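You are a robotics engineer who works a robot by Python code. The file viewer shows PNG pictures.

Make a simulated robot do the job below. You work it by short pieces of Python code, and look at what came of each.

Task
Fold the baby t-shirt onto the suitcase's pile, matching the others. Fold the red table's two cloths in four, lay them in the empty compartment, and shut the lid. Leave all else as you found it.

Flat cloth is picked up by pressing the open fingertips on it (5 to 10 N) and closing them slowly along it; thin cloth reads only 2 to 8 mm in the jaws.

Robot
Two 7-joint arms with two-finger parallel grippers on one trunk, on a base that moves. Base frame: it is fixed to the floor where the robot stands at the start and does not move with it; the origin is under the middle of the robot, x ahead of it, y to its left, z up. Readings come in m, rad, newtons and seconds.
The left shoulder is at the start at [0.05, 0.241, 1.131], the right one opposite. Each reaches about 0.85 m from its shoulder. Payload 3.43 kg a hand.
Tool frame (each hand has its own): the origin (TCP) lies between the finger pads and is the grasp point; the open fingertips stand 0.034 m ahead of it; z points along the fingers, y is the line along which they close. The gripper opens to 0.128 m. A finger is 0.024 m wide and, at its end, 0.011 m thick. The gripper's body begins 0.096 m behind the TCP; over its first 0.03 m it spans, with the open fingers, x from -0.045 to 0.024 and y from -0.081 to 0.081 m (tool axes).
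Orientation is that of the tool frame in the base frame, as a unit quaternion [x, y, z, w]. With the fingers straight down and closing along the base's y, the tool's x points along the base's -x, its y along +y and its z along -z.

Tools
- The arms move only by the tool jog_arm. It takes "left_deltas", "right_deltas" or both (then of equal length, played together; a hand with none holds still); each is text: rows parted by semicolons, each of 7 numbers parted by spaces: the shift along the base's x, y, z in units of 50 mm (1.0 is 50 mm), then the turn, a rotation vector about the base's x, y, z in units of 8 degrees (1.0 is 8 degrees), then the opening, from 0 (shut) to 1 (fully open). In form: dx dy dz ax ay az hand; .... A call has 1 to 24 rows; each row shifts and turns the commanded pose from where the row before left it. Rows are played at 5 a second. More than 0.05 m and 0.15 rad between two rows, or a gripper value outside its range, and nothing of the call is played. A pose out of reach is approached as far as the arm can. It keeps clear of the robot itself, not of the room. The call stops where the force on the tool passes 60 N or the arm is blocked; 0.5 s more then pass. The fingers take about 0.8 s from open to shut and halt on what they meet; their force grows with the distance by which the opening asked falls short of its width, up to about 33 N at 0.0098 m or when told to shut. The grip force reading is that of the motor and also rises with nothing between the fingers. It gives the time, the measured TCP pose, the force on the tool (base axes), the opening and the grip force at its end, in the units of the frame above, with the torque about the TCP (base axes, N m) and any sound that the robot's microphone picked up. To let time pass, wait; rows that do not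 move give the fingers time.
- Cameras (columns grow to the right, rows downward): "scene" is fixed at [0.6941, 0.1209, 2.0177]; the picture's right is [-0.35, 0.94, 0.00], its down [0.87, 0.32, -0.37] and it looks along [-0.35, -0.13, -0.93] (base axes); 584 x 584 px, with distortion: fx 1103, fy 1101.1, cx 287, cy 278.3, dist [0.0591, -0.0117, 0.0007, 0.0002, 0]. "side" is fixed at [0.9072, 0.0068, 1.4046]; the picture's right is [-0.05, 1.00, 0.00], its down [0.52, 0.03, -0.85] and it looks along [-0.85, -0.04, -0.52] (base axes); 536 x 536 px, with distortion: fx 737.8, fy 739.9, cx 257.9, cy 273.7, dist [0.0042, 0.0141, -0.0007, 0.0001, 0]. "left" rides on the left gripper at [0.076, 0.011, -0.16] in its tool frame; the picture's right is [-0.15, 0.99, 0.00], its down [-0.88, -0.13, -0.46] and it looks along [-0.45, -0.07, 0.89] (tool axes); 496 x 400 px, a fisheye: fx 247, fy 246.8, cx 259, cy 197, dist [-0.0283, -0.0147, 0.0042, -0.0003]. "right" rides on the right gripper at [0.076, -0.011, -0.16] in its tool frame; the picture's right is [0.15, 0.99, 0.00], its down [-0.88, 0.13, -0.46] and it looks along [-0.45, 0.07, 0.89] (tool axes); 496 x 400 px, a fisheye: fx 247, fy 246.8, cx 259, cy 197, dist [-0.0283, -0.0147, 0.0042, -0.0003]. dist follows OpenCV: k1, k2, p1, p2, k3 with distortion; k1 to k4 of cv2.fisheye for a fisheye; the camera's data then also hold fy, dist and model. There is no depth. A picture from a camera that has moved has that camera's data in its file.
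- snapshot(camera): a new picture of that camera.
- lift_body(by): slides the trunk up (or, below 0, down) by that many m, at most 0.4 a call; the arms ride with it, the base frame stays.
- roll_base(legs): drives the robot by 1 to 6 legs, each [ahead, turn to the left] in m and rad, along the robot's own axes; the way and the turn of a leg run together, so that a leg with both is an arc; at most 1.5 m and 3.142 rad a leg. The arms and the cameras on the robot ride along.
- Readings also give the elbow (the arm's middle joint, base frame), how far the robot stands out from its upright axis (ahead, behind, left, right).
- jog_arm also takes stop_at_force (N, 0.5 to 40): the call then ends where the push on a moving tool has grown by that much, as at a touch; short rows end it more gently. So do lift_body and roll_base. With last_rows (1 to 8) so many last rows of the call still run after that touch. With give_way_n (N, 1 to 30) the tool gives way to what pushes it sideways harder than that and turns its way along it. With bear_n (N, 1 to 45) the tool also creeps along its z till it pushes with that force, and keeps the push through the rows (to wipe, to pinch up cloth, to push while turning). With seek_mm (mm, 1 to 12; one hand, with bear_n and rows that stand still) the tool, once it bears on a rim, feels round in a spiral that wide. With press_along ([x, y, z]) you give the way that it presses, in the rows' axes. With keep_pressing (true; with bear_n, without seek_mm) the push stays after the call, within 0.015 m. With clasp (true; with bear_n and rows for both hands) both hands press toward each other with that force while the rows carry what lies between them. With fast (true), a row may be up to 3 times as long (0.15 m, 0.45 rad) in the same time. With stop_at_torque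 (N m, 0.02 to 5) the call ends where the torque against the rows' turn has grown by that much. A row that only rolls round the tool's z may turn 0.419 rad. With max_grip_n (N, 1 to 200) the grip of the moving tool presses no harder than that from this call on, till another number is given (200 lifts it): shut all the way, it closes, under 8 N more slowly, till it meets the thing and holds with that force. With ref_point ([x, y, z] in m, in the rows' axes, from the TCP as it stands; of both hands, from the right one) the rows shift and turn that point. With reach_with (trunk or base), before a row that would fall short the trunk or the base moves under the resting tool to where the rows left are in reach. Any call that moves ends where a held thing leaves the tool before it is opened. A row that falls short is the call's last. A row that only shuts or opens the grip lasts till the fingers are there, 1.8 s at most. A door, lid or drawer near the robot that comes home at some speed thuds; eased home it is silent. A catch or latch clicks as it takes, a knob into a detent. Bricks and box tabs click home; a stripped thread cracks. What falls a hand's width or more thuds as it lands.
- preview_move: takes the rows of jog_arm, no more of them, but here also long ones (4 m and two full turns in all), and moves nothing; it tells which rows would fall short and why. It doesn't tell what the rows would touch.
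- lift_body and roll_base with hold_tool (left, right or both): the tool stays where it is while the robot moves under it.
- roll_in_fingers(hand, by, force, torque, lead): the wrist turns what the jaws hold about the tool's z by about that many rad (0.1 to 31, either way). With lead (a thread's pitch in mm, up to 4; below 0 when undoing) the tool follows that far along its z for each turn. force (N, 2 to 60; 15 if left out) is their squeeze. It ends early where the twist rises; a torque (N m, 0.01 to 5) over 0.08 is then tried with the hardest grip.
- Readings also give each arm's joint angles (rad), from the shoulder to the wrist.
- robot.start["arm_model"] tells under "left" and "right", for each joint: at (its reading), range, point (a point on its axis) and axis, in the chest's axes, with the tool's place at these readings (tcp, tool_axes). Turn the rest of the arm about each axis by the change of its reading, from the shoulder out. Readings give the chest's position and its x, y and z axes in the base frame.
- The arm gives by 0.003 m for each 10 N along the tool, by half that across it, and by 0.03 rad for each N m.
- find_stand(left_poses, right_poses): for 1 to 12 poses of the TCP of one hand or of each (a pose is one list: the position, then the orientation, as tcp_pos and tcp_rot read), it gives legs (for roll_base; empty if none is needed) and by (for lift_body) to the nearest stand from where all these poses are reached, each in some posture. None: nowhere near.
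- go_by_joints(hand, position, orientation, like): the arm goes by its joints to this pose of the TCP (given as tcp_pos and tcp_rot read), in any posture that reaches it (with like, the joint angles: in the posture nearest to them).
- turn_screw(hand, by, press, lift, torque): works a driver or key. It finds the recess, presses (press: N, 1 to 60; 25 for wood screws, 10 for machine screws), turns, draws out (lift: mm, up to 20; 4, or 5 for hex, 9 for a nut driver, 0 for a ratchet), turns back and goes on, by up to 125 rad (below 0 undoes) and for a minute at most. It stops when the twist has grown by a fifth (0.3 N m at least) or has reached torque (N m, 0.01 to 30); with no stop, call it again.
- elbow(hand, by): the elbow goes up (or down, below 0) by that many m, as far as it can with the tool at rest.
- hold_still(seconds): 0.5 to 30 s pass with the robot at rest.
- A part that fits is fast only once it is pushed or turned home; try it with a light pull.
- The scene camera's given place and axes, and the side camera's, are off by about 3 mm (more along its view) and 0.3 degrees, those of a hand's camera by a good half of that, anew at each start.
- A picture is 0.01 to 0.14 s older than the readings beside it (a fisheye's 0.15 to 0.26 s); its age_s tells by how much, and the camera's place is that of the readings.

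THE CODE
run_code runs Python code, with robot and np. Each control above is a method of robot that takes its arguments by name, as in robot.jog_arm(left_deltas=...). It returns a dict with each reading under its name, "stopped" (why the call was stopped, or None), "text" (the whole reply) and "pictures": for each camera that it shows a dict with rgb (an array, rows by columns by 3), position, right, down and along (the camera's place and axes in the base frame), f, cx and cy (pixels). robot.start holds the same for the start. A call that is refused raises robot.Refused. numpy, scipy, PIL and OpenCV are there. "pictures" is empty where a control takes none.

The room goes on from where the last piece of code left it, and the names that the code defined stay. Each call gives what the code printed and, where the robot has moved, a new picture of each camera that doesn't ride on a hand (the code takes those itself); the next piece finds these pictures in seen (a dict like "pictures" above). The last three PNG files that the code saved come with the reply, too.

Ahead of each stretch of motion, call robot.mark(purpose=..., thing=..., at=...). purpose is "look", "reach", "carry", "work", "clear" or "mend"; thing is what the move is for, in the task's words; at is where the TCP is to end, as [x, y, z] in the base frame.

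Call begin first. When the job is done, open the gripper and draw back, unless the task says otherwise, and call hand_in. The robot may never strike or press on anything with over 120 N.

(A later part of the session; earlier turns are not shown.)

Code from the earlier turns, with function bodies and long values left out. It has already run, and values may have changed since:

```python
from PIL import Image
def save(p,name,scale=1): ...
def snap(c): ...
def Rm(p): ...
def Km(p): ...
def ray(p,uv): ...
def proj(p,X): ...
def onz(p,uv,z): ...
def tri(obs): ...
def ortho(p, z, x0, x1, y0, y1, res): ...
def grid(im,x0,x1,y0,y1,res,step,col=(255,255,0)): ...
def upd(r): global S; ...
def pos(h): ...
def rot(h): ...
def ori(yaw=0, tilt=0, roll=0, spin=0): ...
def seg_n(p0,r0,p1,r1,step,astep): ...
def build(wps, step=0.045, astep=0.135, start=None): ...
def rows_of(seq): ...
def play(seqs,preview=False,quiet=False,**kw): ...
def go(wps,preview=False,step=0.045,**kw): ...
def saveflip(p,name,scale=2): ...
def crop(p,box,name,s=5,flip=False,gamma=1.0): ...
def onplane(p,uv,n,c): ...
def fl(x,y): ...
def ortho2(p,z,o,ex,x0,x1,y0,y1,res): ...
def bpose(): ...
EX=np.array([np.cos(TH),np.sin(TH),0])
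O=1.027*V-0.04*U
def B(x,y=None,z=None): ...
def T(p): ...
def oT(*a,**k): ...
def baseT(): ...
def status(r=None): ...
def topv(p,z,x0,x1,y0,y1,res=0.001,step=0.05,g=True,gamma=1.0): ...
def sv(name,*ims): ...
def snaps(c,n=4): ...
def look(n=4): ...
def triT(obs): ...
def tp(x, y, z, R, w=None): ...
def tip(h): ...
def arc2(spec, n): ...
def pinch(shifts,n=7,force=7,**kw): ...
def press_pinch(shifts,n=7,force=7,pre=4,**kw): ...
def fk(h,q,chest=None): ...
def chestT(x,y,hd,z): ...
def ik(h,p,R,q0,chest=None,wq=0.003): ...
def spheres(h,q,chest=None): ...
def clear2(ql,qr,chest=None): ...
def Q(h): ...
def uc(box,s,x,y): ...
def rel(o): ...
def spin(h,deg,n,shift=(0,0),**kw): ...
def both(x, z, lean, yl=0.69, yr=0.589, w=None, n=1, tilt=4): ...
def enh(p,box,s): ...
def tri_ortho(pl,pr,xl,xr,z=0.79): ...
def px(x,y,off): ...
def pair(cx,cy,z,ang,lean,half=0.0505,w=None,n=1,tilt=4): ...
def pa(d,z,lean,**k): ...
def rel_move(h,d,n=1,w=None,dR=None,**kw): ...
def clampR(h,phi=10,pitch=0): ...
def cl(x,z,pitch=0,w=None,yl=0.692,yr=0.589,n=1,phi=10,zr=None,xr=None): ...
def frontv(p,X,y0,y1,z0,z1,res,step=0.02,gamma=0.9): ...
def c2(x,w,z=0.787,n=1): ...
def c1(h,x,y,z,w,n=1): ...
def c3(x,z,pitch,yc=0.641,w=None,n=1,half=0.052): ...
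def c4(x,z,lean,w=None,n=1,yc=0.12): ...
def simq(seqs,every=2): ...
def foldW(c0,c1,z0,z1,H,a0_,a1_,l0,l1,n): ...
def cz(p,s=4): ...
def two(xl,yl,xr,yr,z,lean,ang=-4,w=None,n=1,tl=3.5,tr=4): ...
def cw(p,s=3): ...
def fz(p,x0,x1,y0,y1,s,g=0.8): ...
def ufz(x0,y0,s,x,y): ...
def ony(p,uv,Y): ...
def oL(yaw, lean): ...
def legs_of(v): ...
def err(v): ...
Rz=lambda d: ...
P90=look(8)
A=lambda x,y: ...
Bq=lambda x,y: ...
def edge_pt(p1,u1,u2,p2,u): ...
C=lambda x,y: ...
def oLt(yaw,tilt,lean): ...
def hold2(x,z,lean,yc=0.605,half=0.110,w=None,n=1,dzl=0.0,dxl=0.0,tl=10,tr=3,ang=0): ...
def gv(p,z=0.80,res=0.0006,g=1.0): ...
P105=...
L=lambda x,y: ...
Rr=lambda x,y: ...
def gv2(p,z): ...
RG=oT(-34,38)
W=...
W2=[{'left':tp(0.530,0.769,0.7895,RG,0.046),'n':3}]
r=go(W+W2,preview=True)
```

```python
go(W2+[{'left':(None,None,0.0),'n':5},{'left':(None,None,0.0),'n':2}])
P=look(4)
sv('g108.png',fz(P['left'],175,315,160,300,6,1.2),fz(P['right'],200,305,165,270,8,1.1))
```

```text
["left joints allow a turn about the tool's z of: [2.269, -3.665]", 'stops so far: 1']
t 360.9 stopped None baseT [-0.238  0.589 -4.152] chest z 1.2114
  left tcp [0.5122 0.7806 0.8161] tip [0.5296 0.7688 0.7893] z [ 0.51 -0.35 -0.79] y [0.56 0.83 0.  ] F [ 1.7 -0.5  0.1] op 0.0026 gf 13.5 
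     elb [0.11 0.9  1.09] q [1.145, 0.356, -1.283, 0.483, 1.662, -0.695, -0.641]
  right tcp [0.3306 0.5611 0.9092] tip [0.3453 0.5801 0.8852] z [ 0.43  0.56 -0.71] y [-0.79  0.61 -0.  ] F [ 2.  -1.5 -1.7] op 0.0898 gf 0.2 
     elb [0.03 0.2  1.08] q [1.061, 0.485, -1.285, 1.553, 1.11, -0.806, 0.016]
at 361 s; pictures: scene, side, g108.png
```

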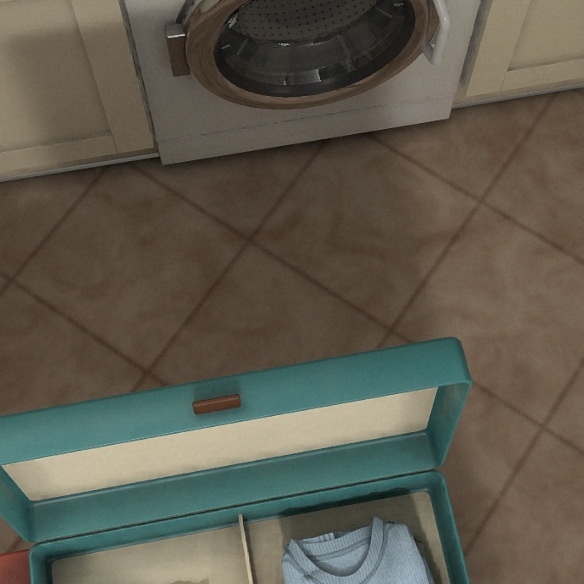

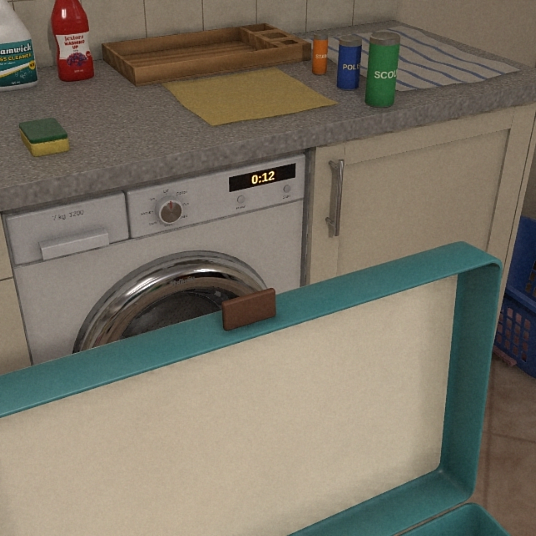

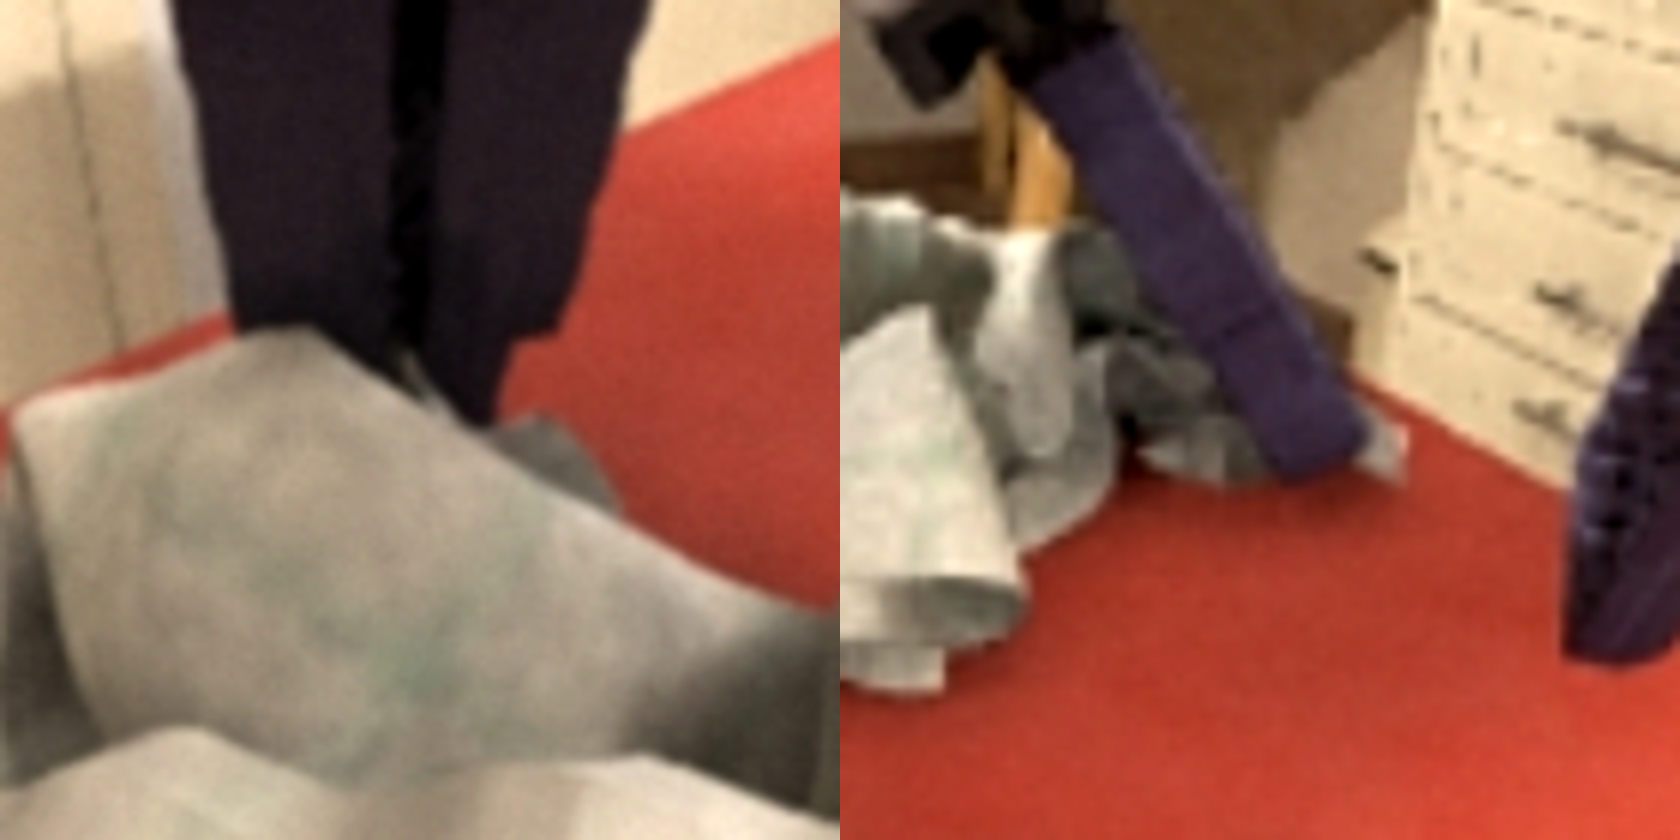

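```python
robot.mark(purpose='work',thing='grey cloth',at=B(0.25,0.70,1.27).tolist())
W=[{'left':tp(0.515,0.778,0.83,oT(-34,39)),'right':tp(0.335,0.565,0.895,oT(54,48),0.09),'n':2},
   {'left':tp(0.46,0.785,0.97,oT(-34,46)),'right':tp(0.28,0.51,0.93,oT(62,58),0.09)},
   {'left':tp(0.39,0.755,1.14,oT(-34,56)),'right':tp(0.23,0.46,0.97,oT(68,68),0.09)},
   {'left':tp(0.28,0.69,1.26,oT(-34,66)),'right':tp(0.20,0.42,1.0,oT(72,75),0.09)}]
print(simq(build(W),every=3)); r=go(W,preview=True)
if 'every row' in r['text']:
    go(W)
    _=look(4); P=look(4); P109=P
    saveflip(P['left'],'g109l.png'); saveflip(P['right'],'g109r.png')
```

```text
[(1, 0.181, np.float64(0.0)), (4, 0.239, np.float64(0.0)), (7, 0.302, np.float64(0.0)), (10, 0.343, np.float64(0.0)), (13, 0.355, np.float64(0.0)), (15, 0.364, np.float64(0.0))]
15 rows: every row is in reach
["left joints allow a turn about the tool's z of: [3.84, -2.269]", "right joints allow a turn about the tool's z of: [4.712, -1.92]", 'stops so far: 1']
t 364.5 stopped None baseT [-0.238  0.589 -4.152] chest z 1.2117
  left tcp [0.2539 0.7083 1.2743] tip [0.2797 0.691  1.2605] z [ 0.76 -0.51 -0.41] y [ 0.56  0.83 -0.  ] F [1.2 0.7 0.3] op 0.0026 gf 13.9 
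     elb [-0.01  1.09  1.24] q [1.726, 1.129, -1.1, 2.274, 1.278, -1.098, 0.777]
  right tcp [0.1897 0.3881 1.009 ] tip [0.1998 0.4193 1.0001] z [ 0.3   0.92 -0.26] y [-0.95  0.31  0.  ] F [ 2.1 -1.9 -1.5] op 0.0898 gf 0.1 
     elb [-0.16  0.06  1.11] q [0.483, 1.199, -0.728, 1.862, 2.498, -0.806, -1.456]
at 365 s; pictures: scene, side, g109l.png, g109r.png
```

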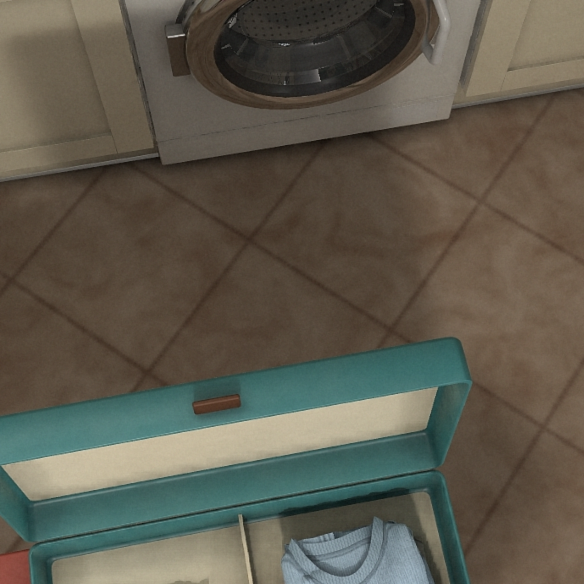

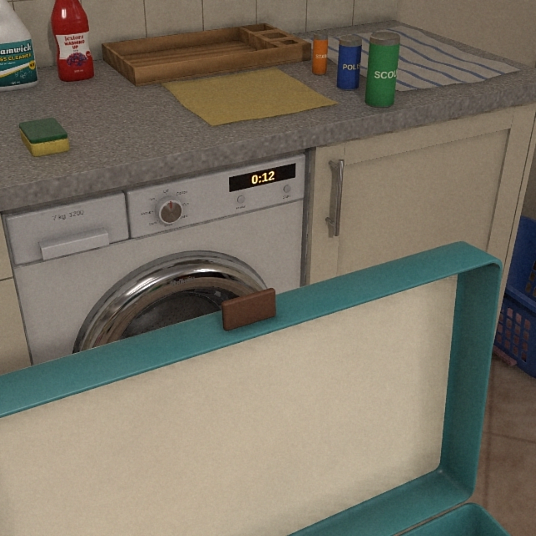

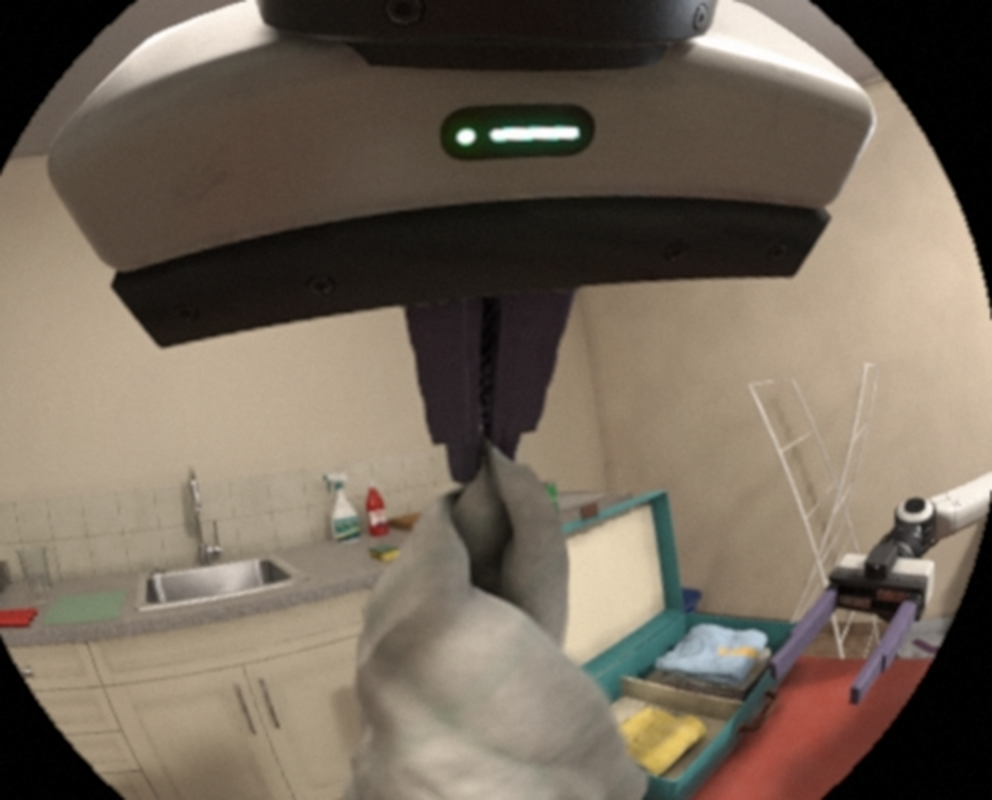

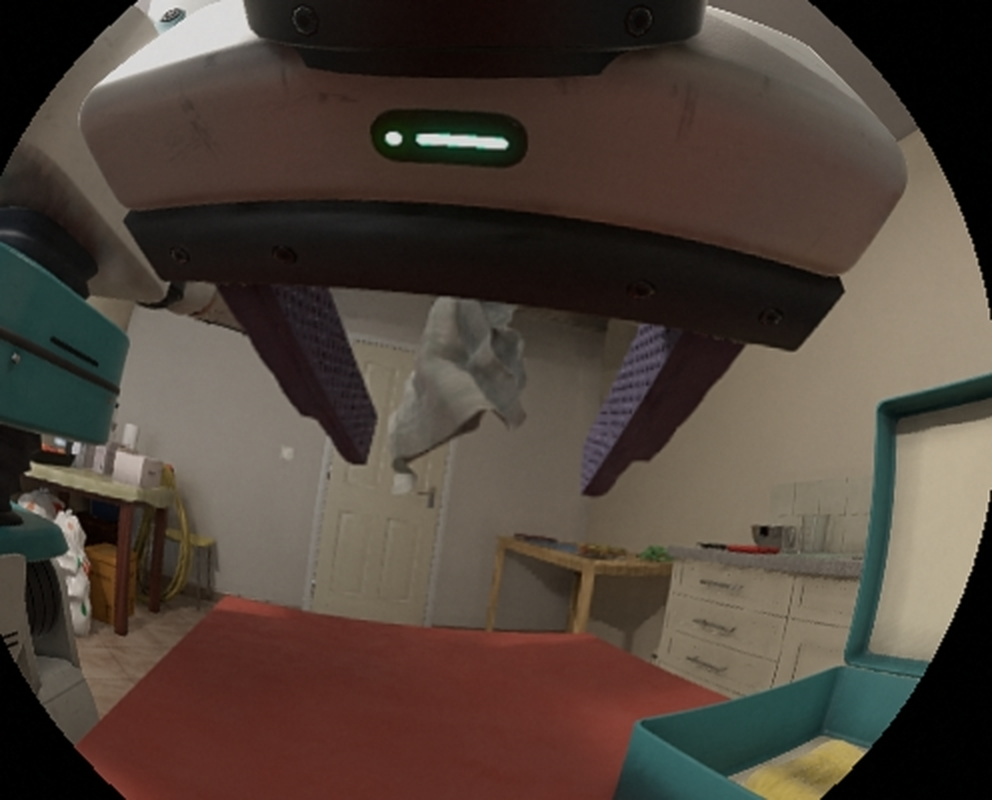

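```python
P=look(8); P110=P
sv('g110r.png',fz(P['right'],180,280,140,255,9,0.9)); sv('g110l.png',fz(P['left'],160,340,205,400,5,1.0))
print([ony(P['right'],fl(400,493),Y) for Y in (0.65,0.70,0.75)],[ony(P['right'],fl(512,428),Y) for Y in (0.65,0.70,0.75)])
```

```text
[array([0.2  , 0.65 , 0.979]), array([0.206, 0.7  , 0.98 ]), array([0.212, 0.75 , 0.98 ])] [array([0.294, 0.65 , 1.055]), array([0.311, 0.7  , 1.064]), array([0.328, 0.75 , 1.073])]
at 367 s; pictures: g110r.png, g110l.png
```

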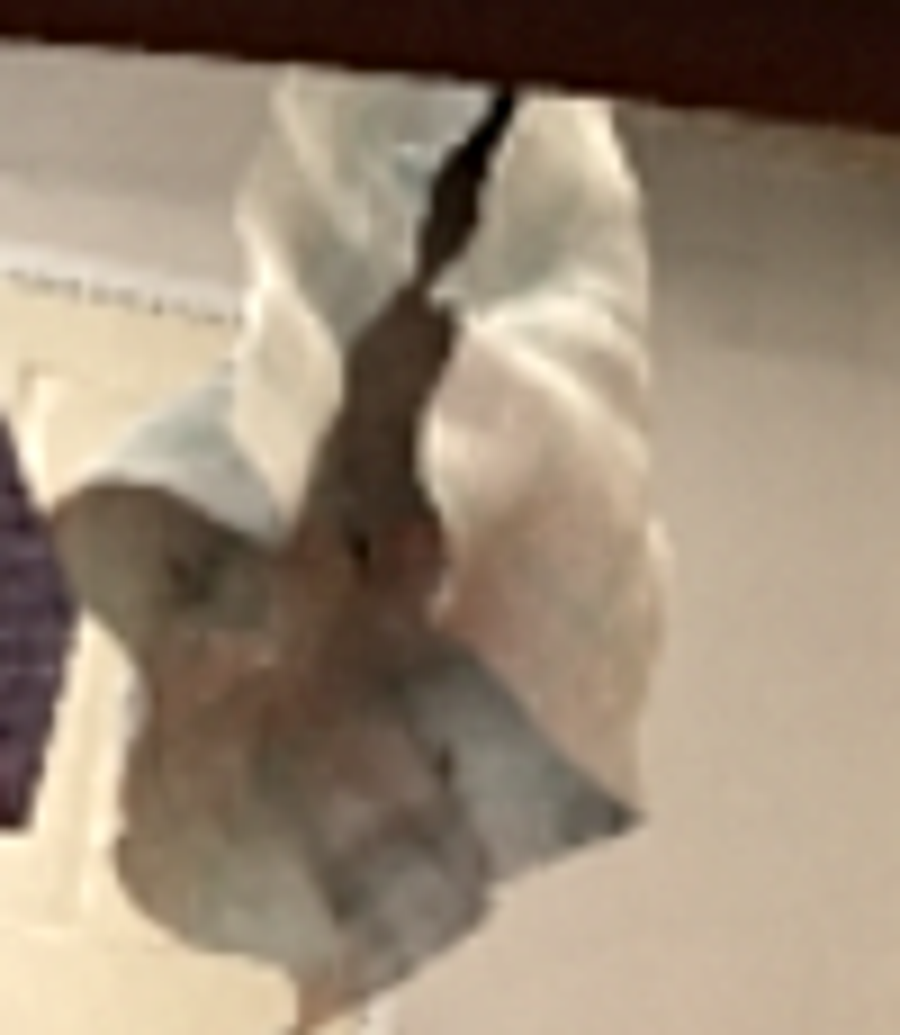

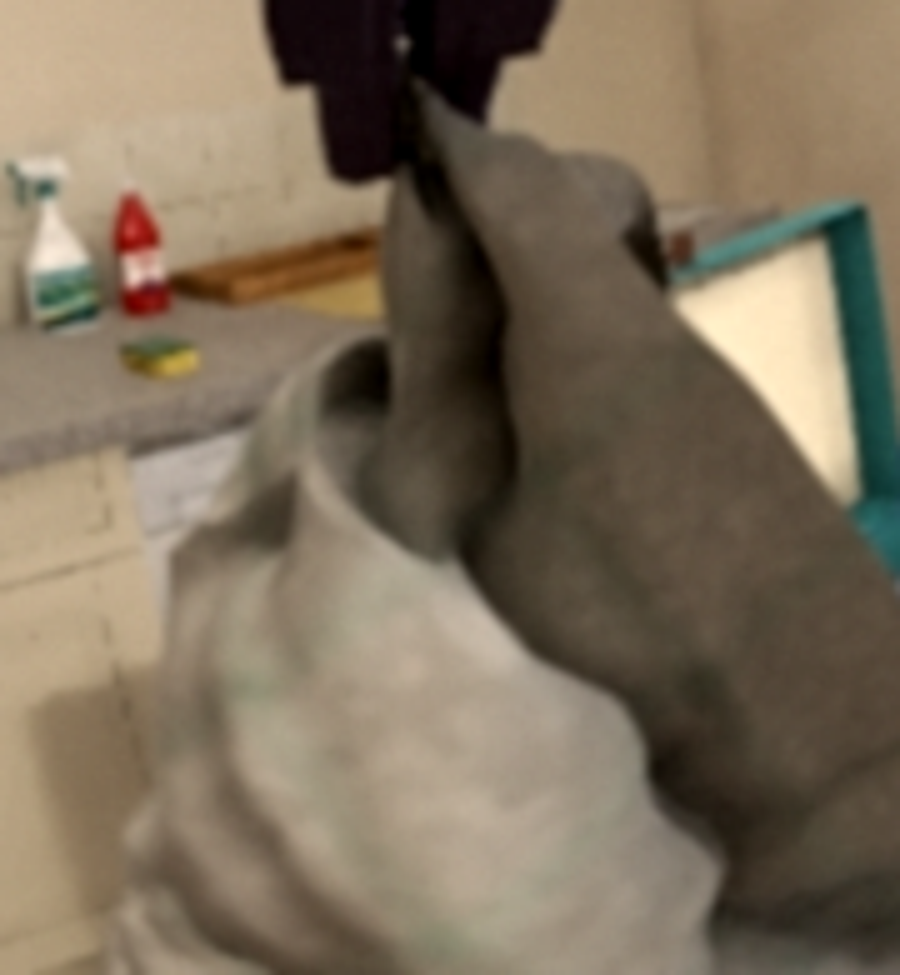

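```python
P=look(8); P111=P
sv('g111r.png',fz(P110['right'],165,295,140,290,6,0.9),fz(P['right'],165,295,140,290,6,0.9)); saveflip(P['left'],'g111l.png')
```

```text
at 370 s; pictures: g111r.png, g111l.png
```

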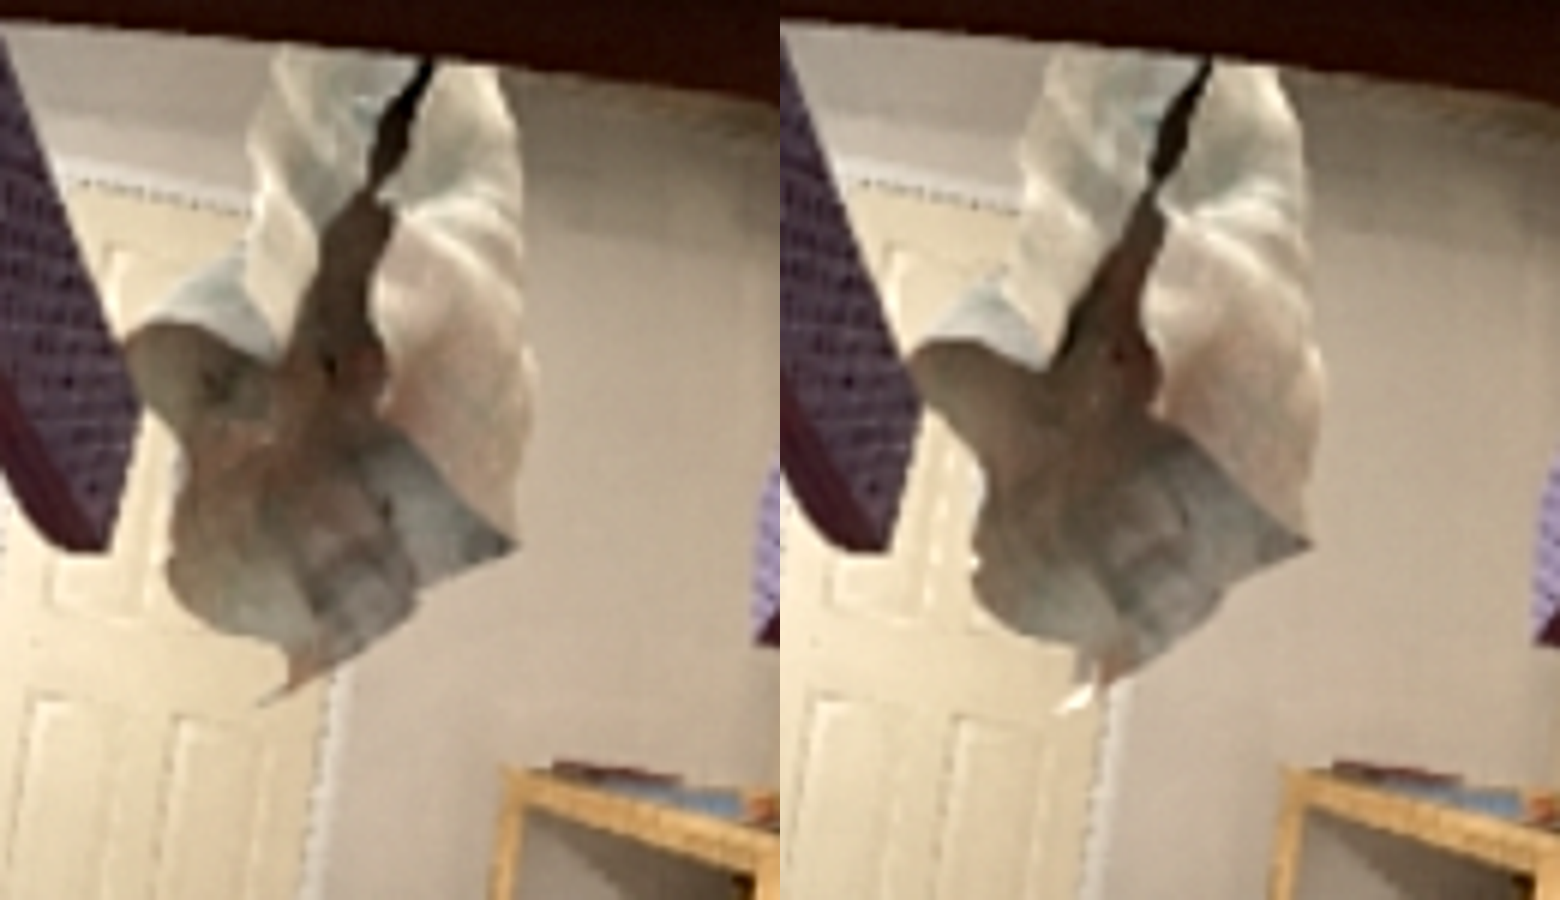

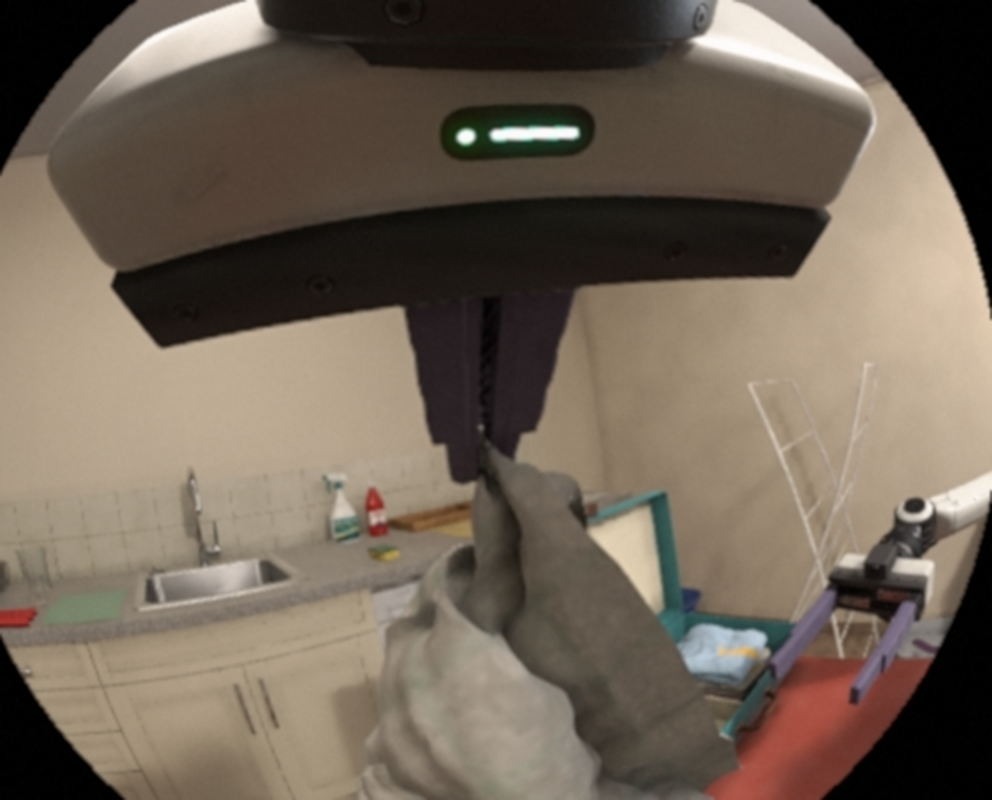

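```python
A=lambda x,y: ufz(165,140,6,x-780,y)
print(triT([(P111['right'],A(1050,370)),(P111['left'],fl(738,745))]))
robot.mark(purpose='reach',thing='grey cloth',at=B(0.28,0.44,1.07).tolist())
W=[{'right':tp(0.285,0.47,1.06,oT(92,75),0.09),'n':5}]
r=go(W,preview=True)
if 'every row' in r['text']:
    go(W); P112=look(8)
    sv('g112r.png',fz(P111['right'],165,295,140,290,6,0.9),fz(P112['right'],160,310,145,325,5,0.9))
```

```text
(array([0.2007, 0.5817, 1.0515]), [[-3.7, 1.9], [-2.5, -3.3]])
5 rows: every row is in reach
["right joints allow a turn about the tool's z of: [4.538, -1.745]", 'stops so far: 1']
t 371.1 stopped None baseT [-0.238  0.589 -4.152] chest z 1.2117
  left tcp [0.2538 0.7079 1.2742] tip [0.2796 0.6906 1.2604] z [ 0.76 -0.51 -0.41] y [ 0.56  0.83 -0.  ] F [1.3 0.4 1.5] op 0.0026 gf 13.1 
     elb [-0.01  1.09  1.24] q [1.726, 1.129, -1.1, 2.274, 1.278, -1.096, 0.775]
  right tcp [0.2867 0.4377 1.0683] tip [0.2853 0.4705 1.0596] z [-0.04  0.97 -0.26] y [-1.   -0.04 -0.  ] F [ 0.6 -1.1 -4.4] op 0.0898 gf 0.0 
     elb [0.   0.15 1.09] q [1.033, 0.663, -0.855, 1.187, 2.323, -1.407, -1.37]
at 371 s; pictures: scene, side, g112r.png
```

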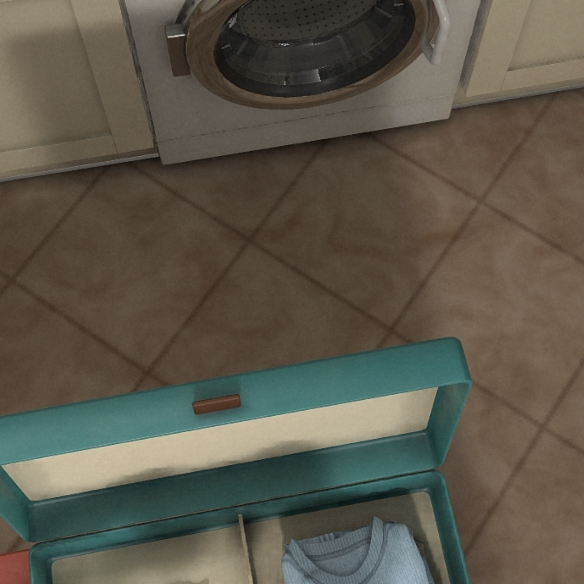

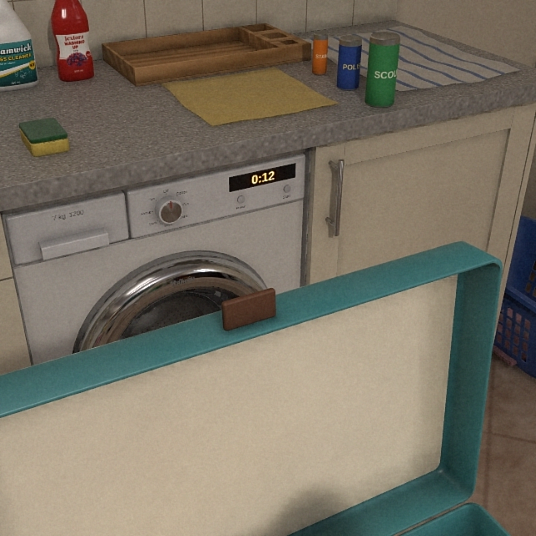

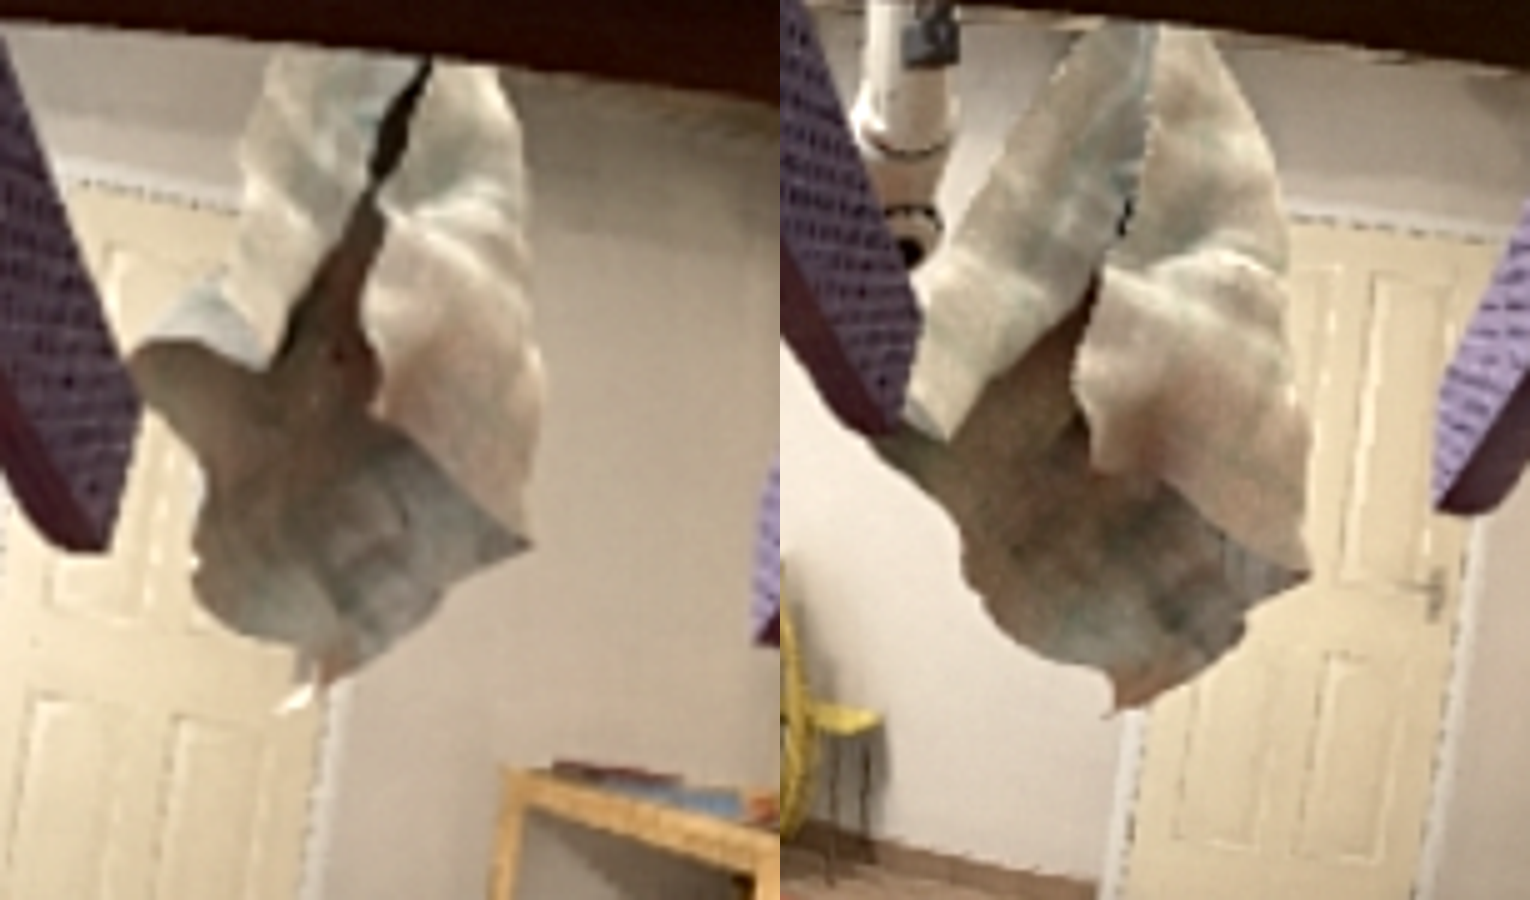

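```python
A=lambda x,y: ufz(165,140,6,x,y); Bq=lambda x,y: ufz(160,145,5,x-780,y)
for n,a,b in [('left corner',(268,370),(950,440)),('right kink low',(372,412),(1092,468)),('right kink up',(375,205),(1103,268)),('right bulge',(362,320),(1075,375)),('right tip',(532,546),(1310,575)),('bottom',(278,712),(1103,715)),('right lower',(440,597),(1245,620)),('left edge up',(335,245),(1060,320))]:
    print(n,triT([(P111['right'],A(*a)),(P112['right'],Bq(*b))]))
print(triT([(P111['right'],A(268,370)),(P112['right'],Bq(950,440)),(P111['left'],fl(738,745))]))
sv('g113l.png',fz(P112['left'],170,400,205,400,5,0.9))
print(proj(P112['left'],np.array([B(0.22,0.62,1.06)])))
```

```text
left corner (array([0.2031, 0.6396, 1.0585]), [[-0.0, -0.2], [0.0, 0.2]])
right kink low (array([0.2435, 0.6766, 1.0587]), [[-0.0, -0.2], [0.0, 0.2]])
right kink up (array([0.2353, 0.6839, 1.1293]), [[-0.0, -0.2], [0.0, 0.2]])
right bulge (array([0.2341, 0.6707, 1.0875]), [[0.0, 0.4], [-0.1, -0.5]])
right tip (array([0.3234, 0.7372, 1.0319]), [[0.0, 0.2], [-0.1, -0.2]])
bottom (array([0.2476, 0.7914, 0.9576]), [[0.2, 0.7], [-0.2, -0.8]])
right lower (array([0.301 , 0.7724, 1.01  ]), [[0.0, 0.1], [-0.0, -0.1]])
left edge up (array([0.2236, 0.6783, 1.1095]), [[-0.1, -1.0], [0.2, 1.2]])
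(array([0.2053, 0.5904, 1.0549]), [[-6.3, 2.5], [7.7, 1.0], [3.4, -4.8]])
[[152.5221  13.2244]]
at 371 s; pictures: g113l.png
```

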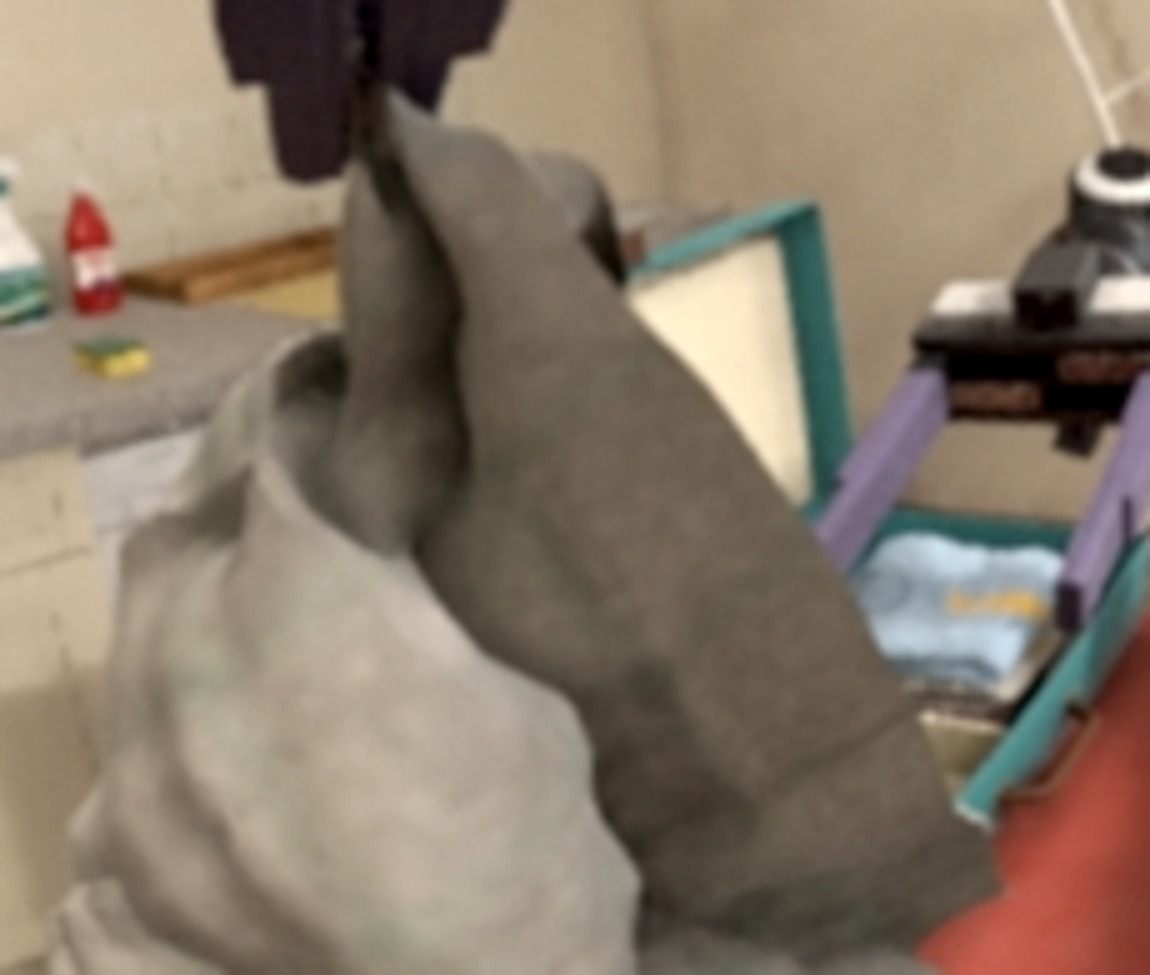

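```python
Cq=lambda x,y: ufz(170,205,5,x,y)
print(triT([(P112['right'],Bq(950,440)),(P112['left'],Cq(1000,885))]))
print(triT([(P111['right'],A(268,370)),(P111['left'],fl(738,763))]))
P114=look(8)
sv('g114.png',fz(P114['right'],165,255,180,270,9,0.9),fz(P114['left'],300,390,310,400,9,0.8))
# epipolar line of the right camera's corner in the left picture
o=P112['right']['position']; d=ray(P112['right'],[Bq(950,440)])[0]
for t in (0.30,0.33,0.36,0.39,0.42):
    X=o+d*t; uv=proj(P112['left'],X[None])[0]; print(T(X).round(3),((495-uv[0]-300)*9+810).round(),((399-uv[1]-310)*9).round())
```

```text
(array([0.2046, 0.5979, 1.0548]), [[6.7, 0.5], [7.3, 0.8]])
(array([0.1976, 0.5929, 1.0504]), [[-0.7, 0.3], [-0.5, -0.6]])
[0.226 0.554 1.053] 1380.0 445.0
[0.219 0.583 1.055] 1337.0 555.0
[0.211 0.612 1.056] 1283.0 678.0
[0.203 0.64  1.058] 1216.0 818.0
[0.195 0.669 1.06 ] 1132.0 976.0
at 371 s; pictures: g114.png
```

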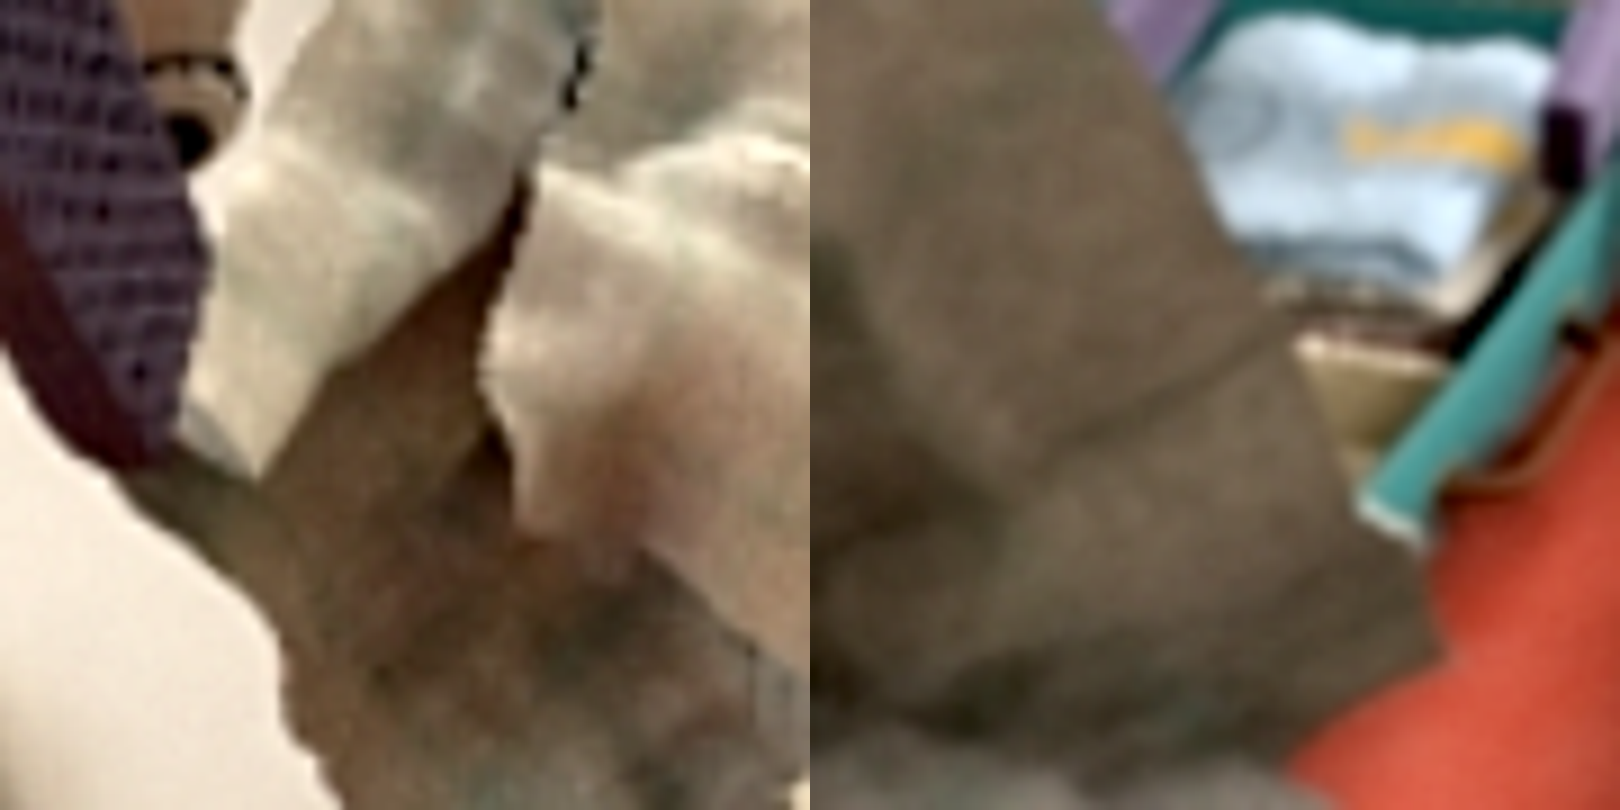

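```python
from PIL import ImageDraw
Rh=rot('right'); tp0=pos('right')+Rh.apply([0,0,0.034])
for s in (1,-1):
    X=tp0+Rh.apply([0,s*0.0505,0]); uv=proj(P114['left'],X[None])[0]; print(T(X).round(3),((495-uv[0]-300)*9+810).round(),((399-uv[1]-310)*9).round())
o=P114['left']['position']; d=ray(P114['left'],[ufz(300,310,9,1443-810,660)])[0]; print(T(o))
ims=[]
for p,(x0,y0,s) in ((P111['right'],(165,140,7)),(P114['right'],(150,140,7))):
    im=Image.fromarray(fz(p,x0,x0+120,y0,y0+130,s,0.9)); dr=ImageDraw.Draw(im)
    for t in (0.18,0.21,0.24,0.27,0.30,0.33,0.36):
        X=o+d*t; uv=proj(p,X[None])[0]; x=(495-uv[0]-x0+0.5)*s; y=(399-uv[1]-y0+0.5)*s
        dr.ellipse([x-4,y-4,x+4,y+4],fill='red'); dr.text((x+6,y),str(T(X).round(3)),fill='blue')
    ims.append(np.asarray(im))
sv('g115.png',*ims)
```

```text
[0.235 0.468 1.06 ] 1544.0 146.0
[0.336 0.473 1.06 ] 1078.0 89.0
[0.1129 0.8167 1.27  ]
at 371 s; pictures: g115.png
```

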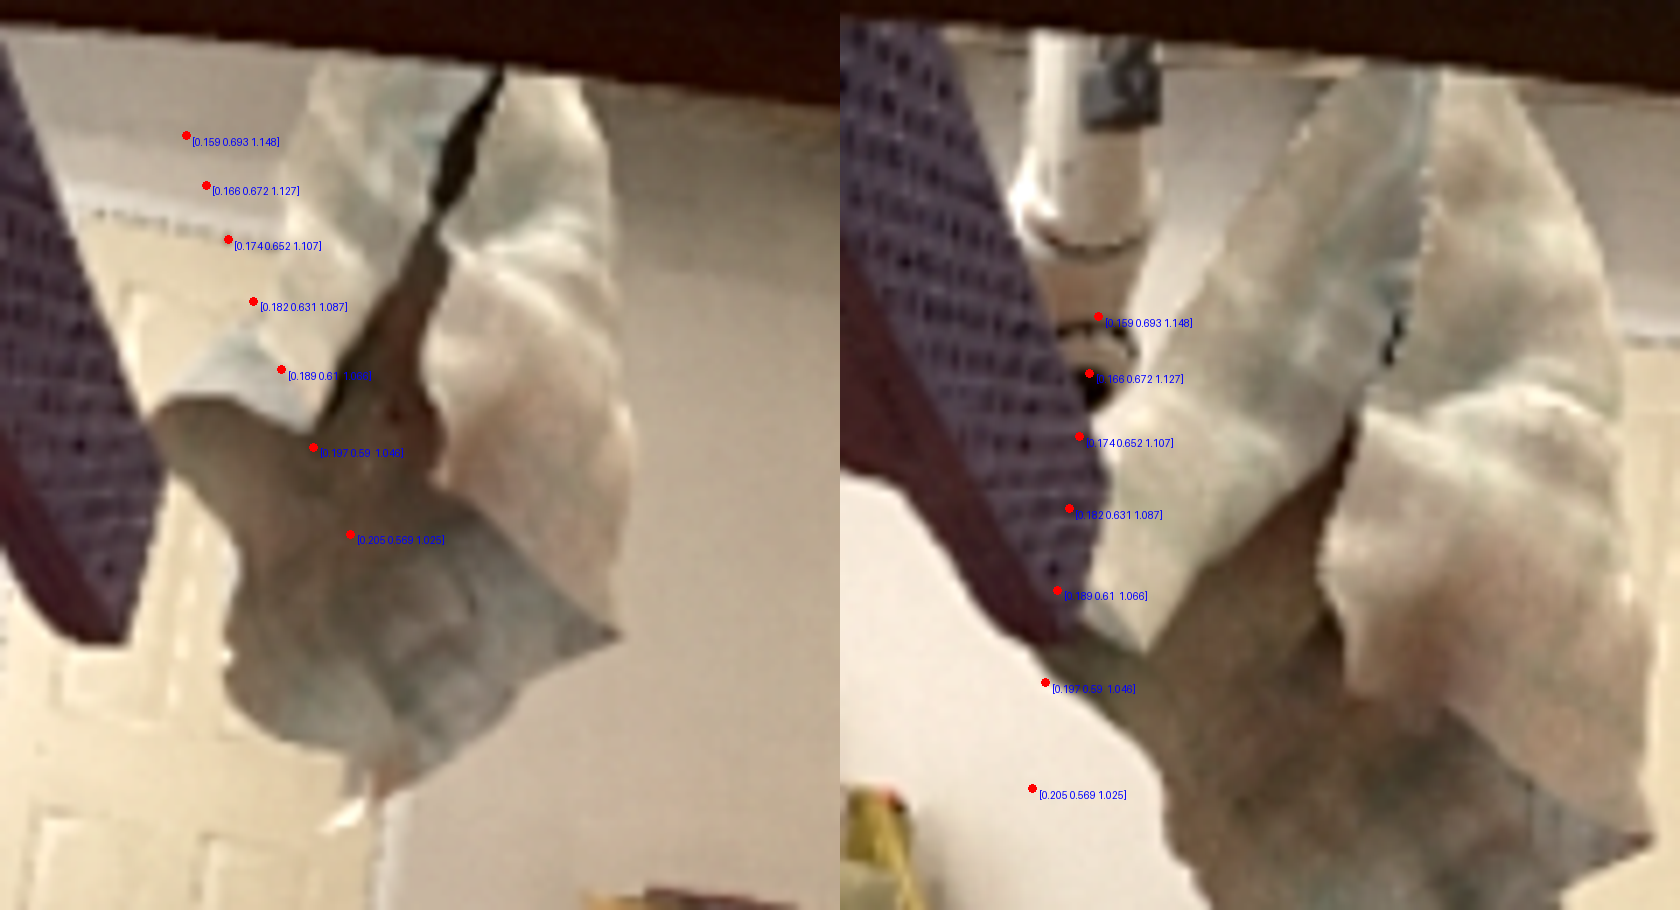

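```python
robot.mark(purpose='reach',thing='grey cloth',at=B(0.25,0.665,1.076).tolist())
RA=oT(74,76)
W=[{'right':tp(0.252,0.56,1.085,oT(80,76),0.05),'n':3},{'right':tp(0.250,0.628,1.082,RA,0.04),'n':3}]
W2=[{'right':tp(0.2595,0.6966,1.067,RA,0.04),'n':4}]
print(simq(build(W+W2),every=3)); r=go(W+W2,preview=True)
if 'every row' in r['text']:
    go(W); P116=look(8)
    im=Image.fromarray(fz(P116['right'],150,320,140,320,5,0.8)); dr=ImageDraw.Draw(im)
    for X in [(0.2435,0.6766,1.0587),(0.2031,0.6396,1.0585),(0.3234,0.7372,1.0319),(0.2353,0.6839,1.1293)]:
        uv=proj(P116['right'],B(*X)[None])[0]; x=(495-uv[0]-150+0.5)*5; y=(399-uv[1]-140+0.5)*5; dr.ellipse([x-3,y-3,x+3,y+3],fill='red')
    im.save('g116.png')
```

```text
[(1, 0.253, np.float64(0.0)), (4, 0.187, np.float64(0.0)), (7, 0.162, np.float64(0.0)), (10, 0.159, np.float64(0.0)), (10, 0.159, np.float64(0.0))]
10 rows: every row is in reach
["right joints allow a turn about the tool's z of: [4.363, -2.443]", 'stops so far: 1']
t 372.8 stopped None baseT [-0.238  0.589 -4.152] chest z 1.2117
  left tcp [0.2541 0.7076 1.2736] tip [0.2799 0.6903 1.2597] z [ 0.76 -0.51 -0.41] y [ 0.56  0.83 -0.  ] F [ 2.2 -0.8  1.7] op 0.0026 gf 13.4 
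     elb [-0.01  1.09  1.24] q [1.724, 1.129, -1.1, 2.274, 1.278, -1.094, 0.775]
  right tcp [0.2402 0.5958 1.0908] tip [0.2495 0.6274 1.0825] z [ 0.27  0.93 -0.25] y [-0.96  0.28  0.  ] F [-0.3 -2.4 -3. ] op 0.0395 gf 0.1 
     elb [-0.    0.14  1.1 ] q [1.061, 0.719, -1.14, 1.894, 1.84, -0.525, -0.613]
at 373 s; pictures: scene, side, g116.png
```

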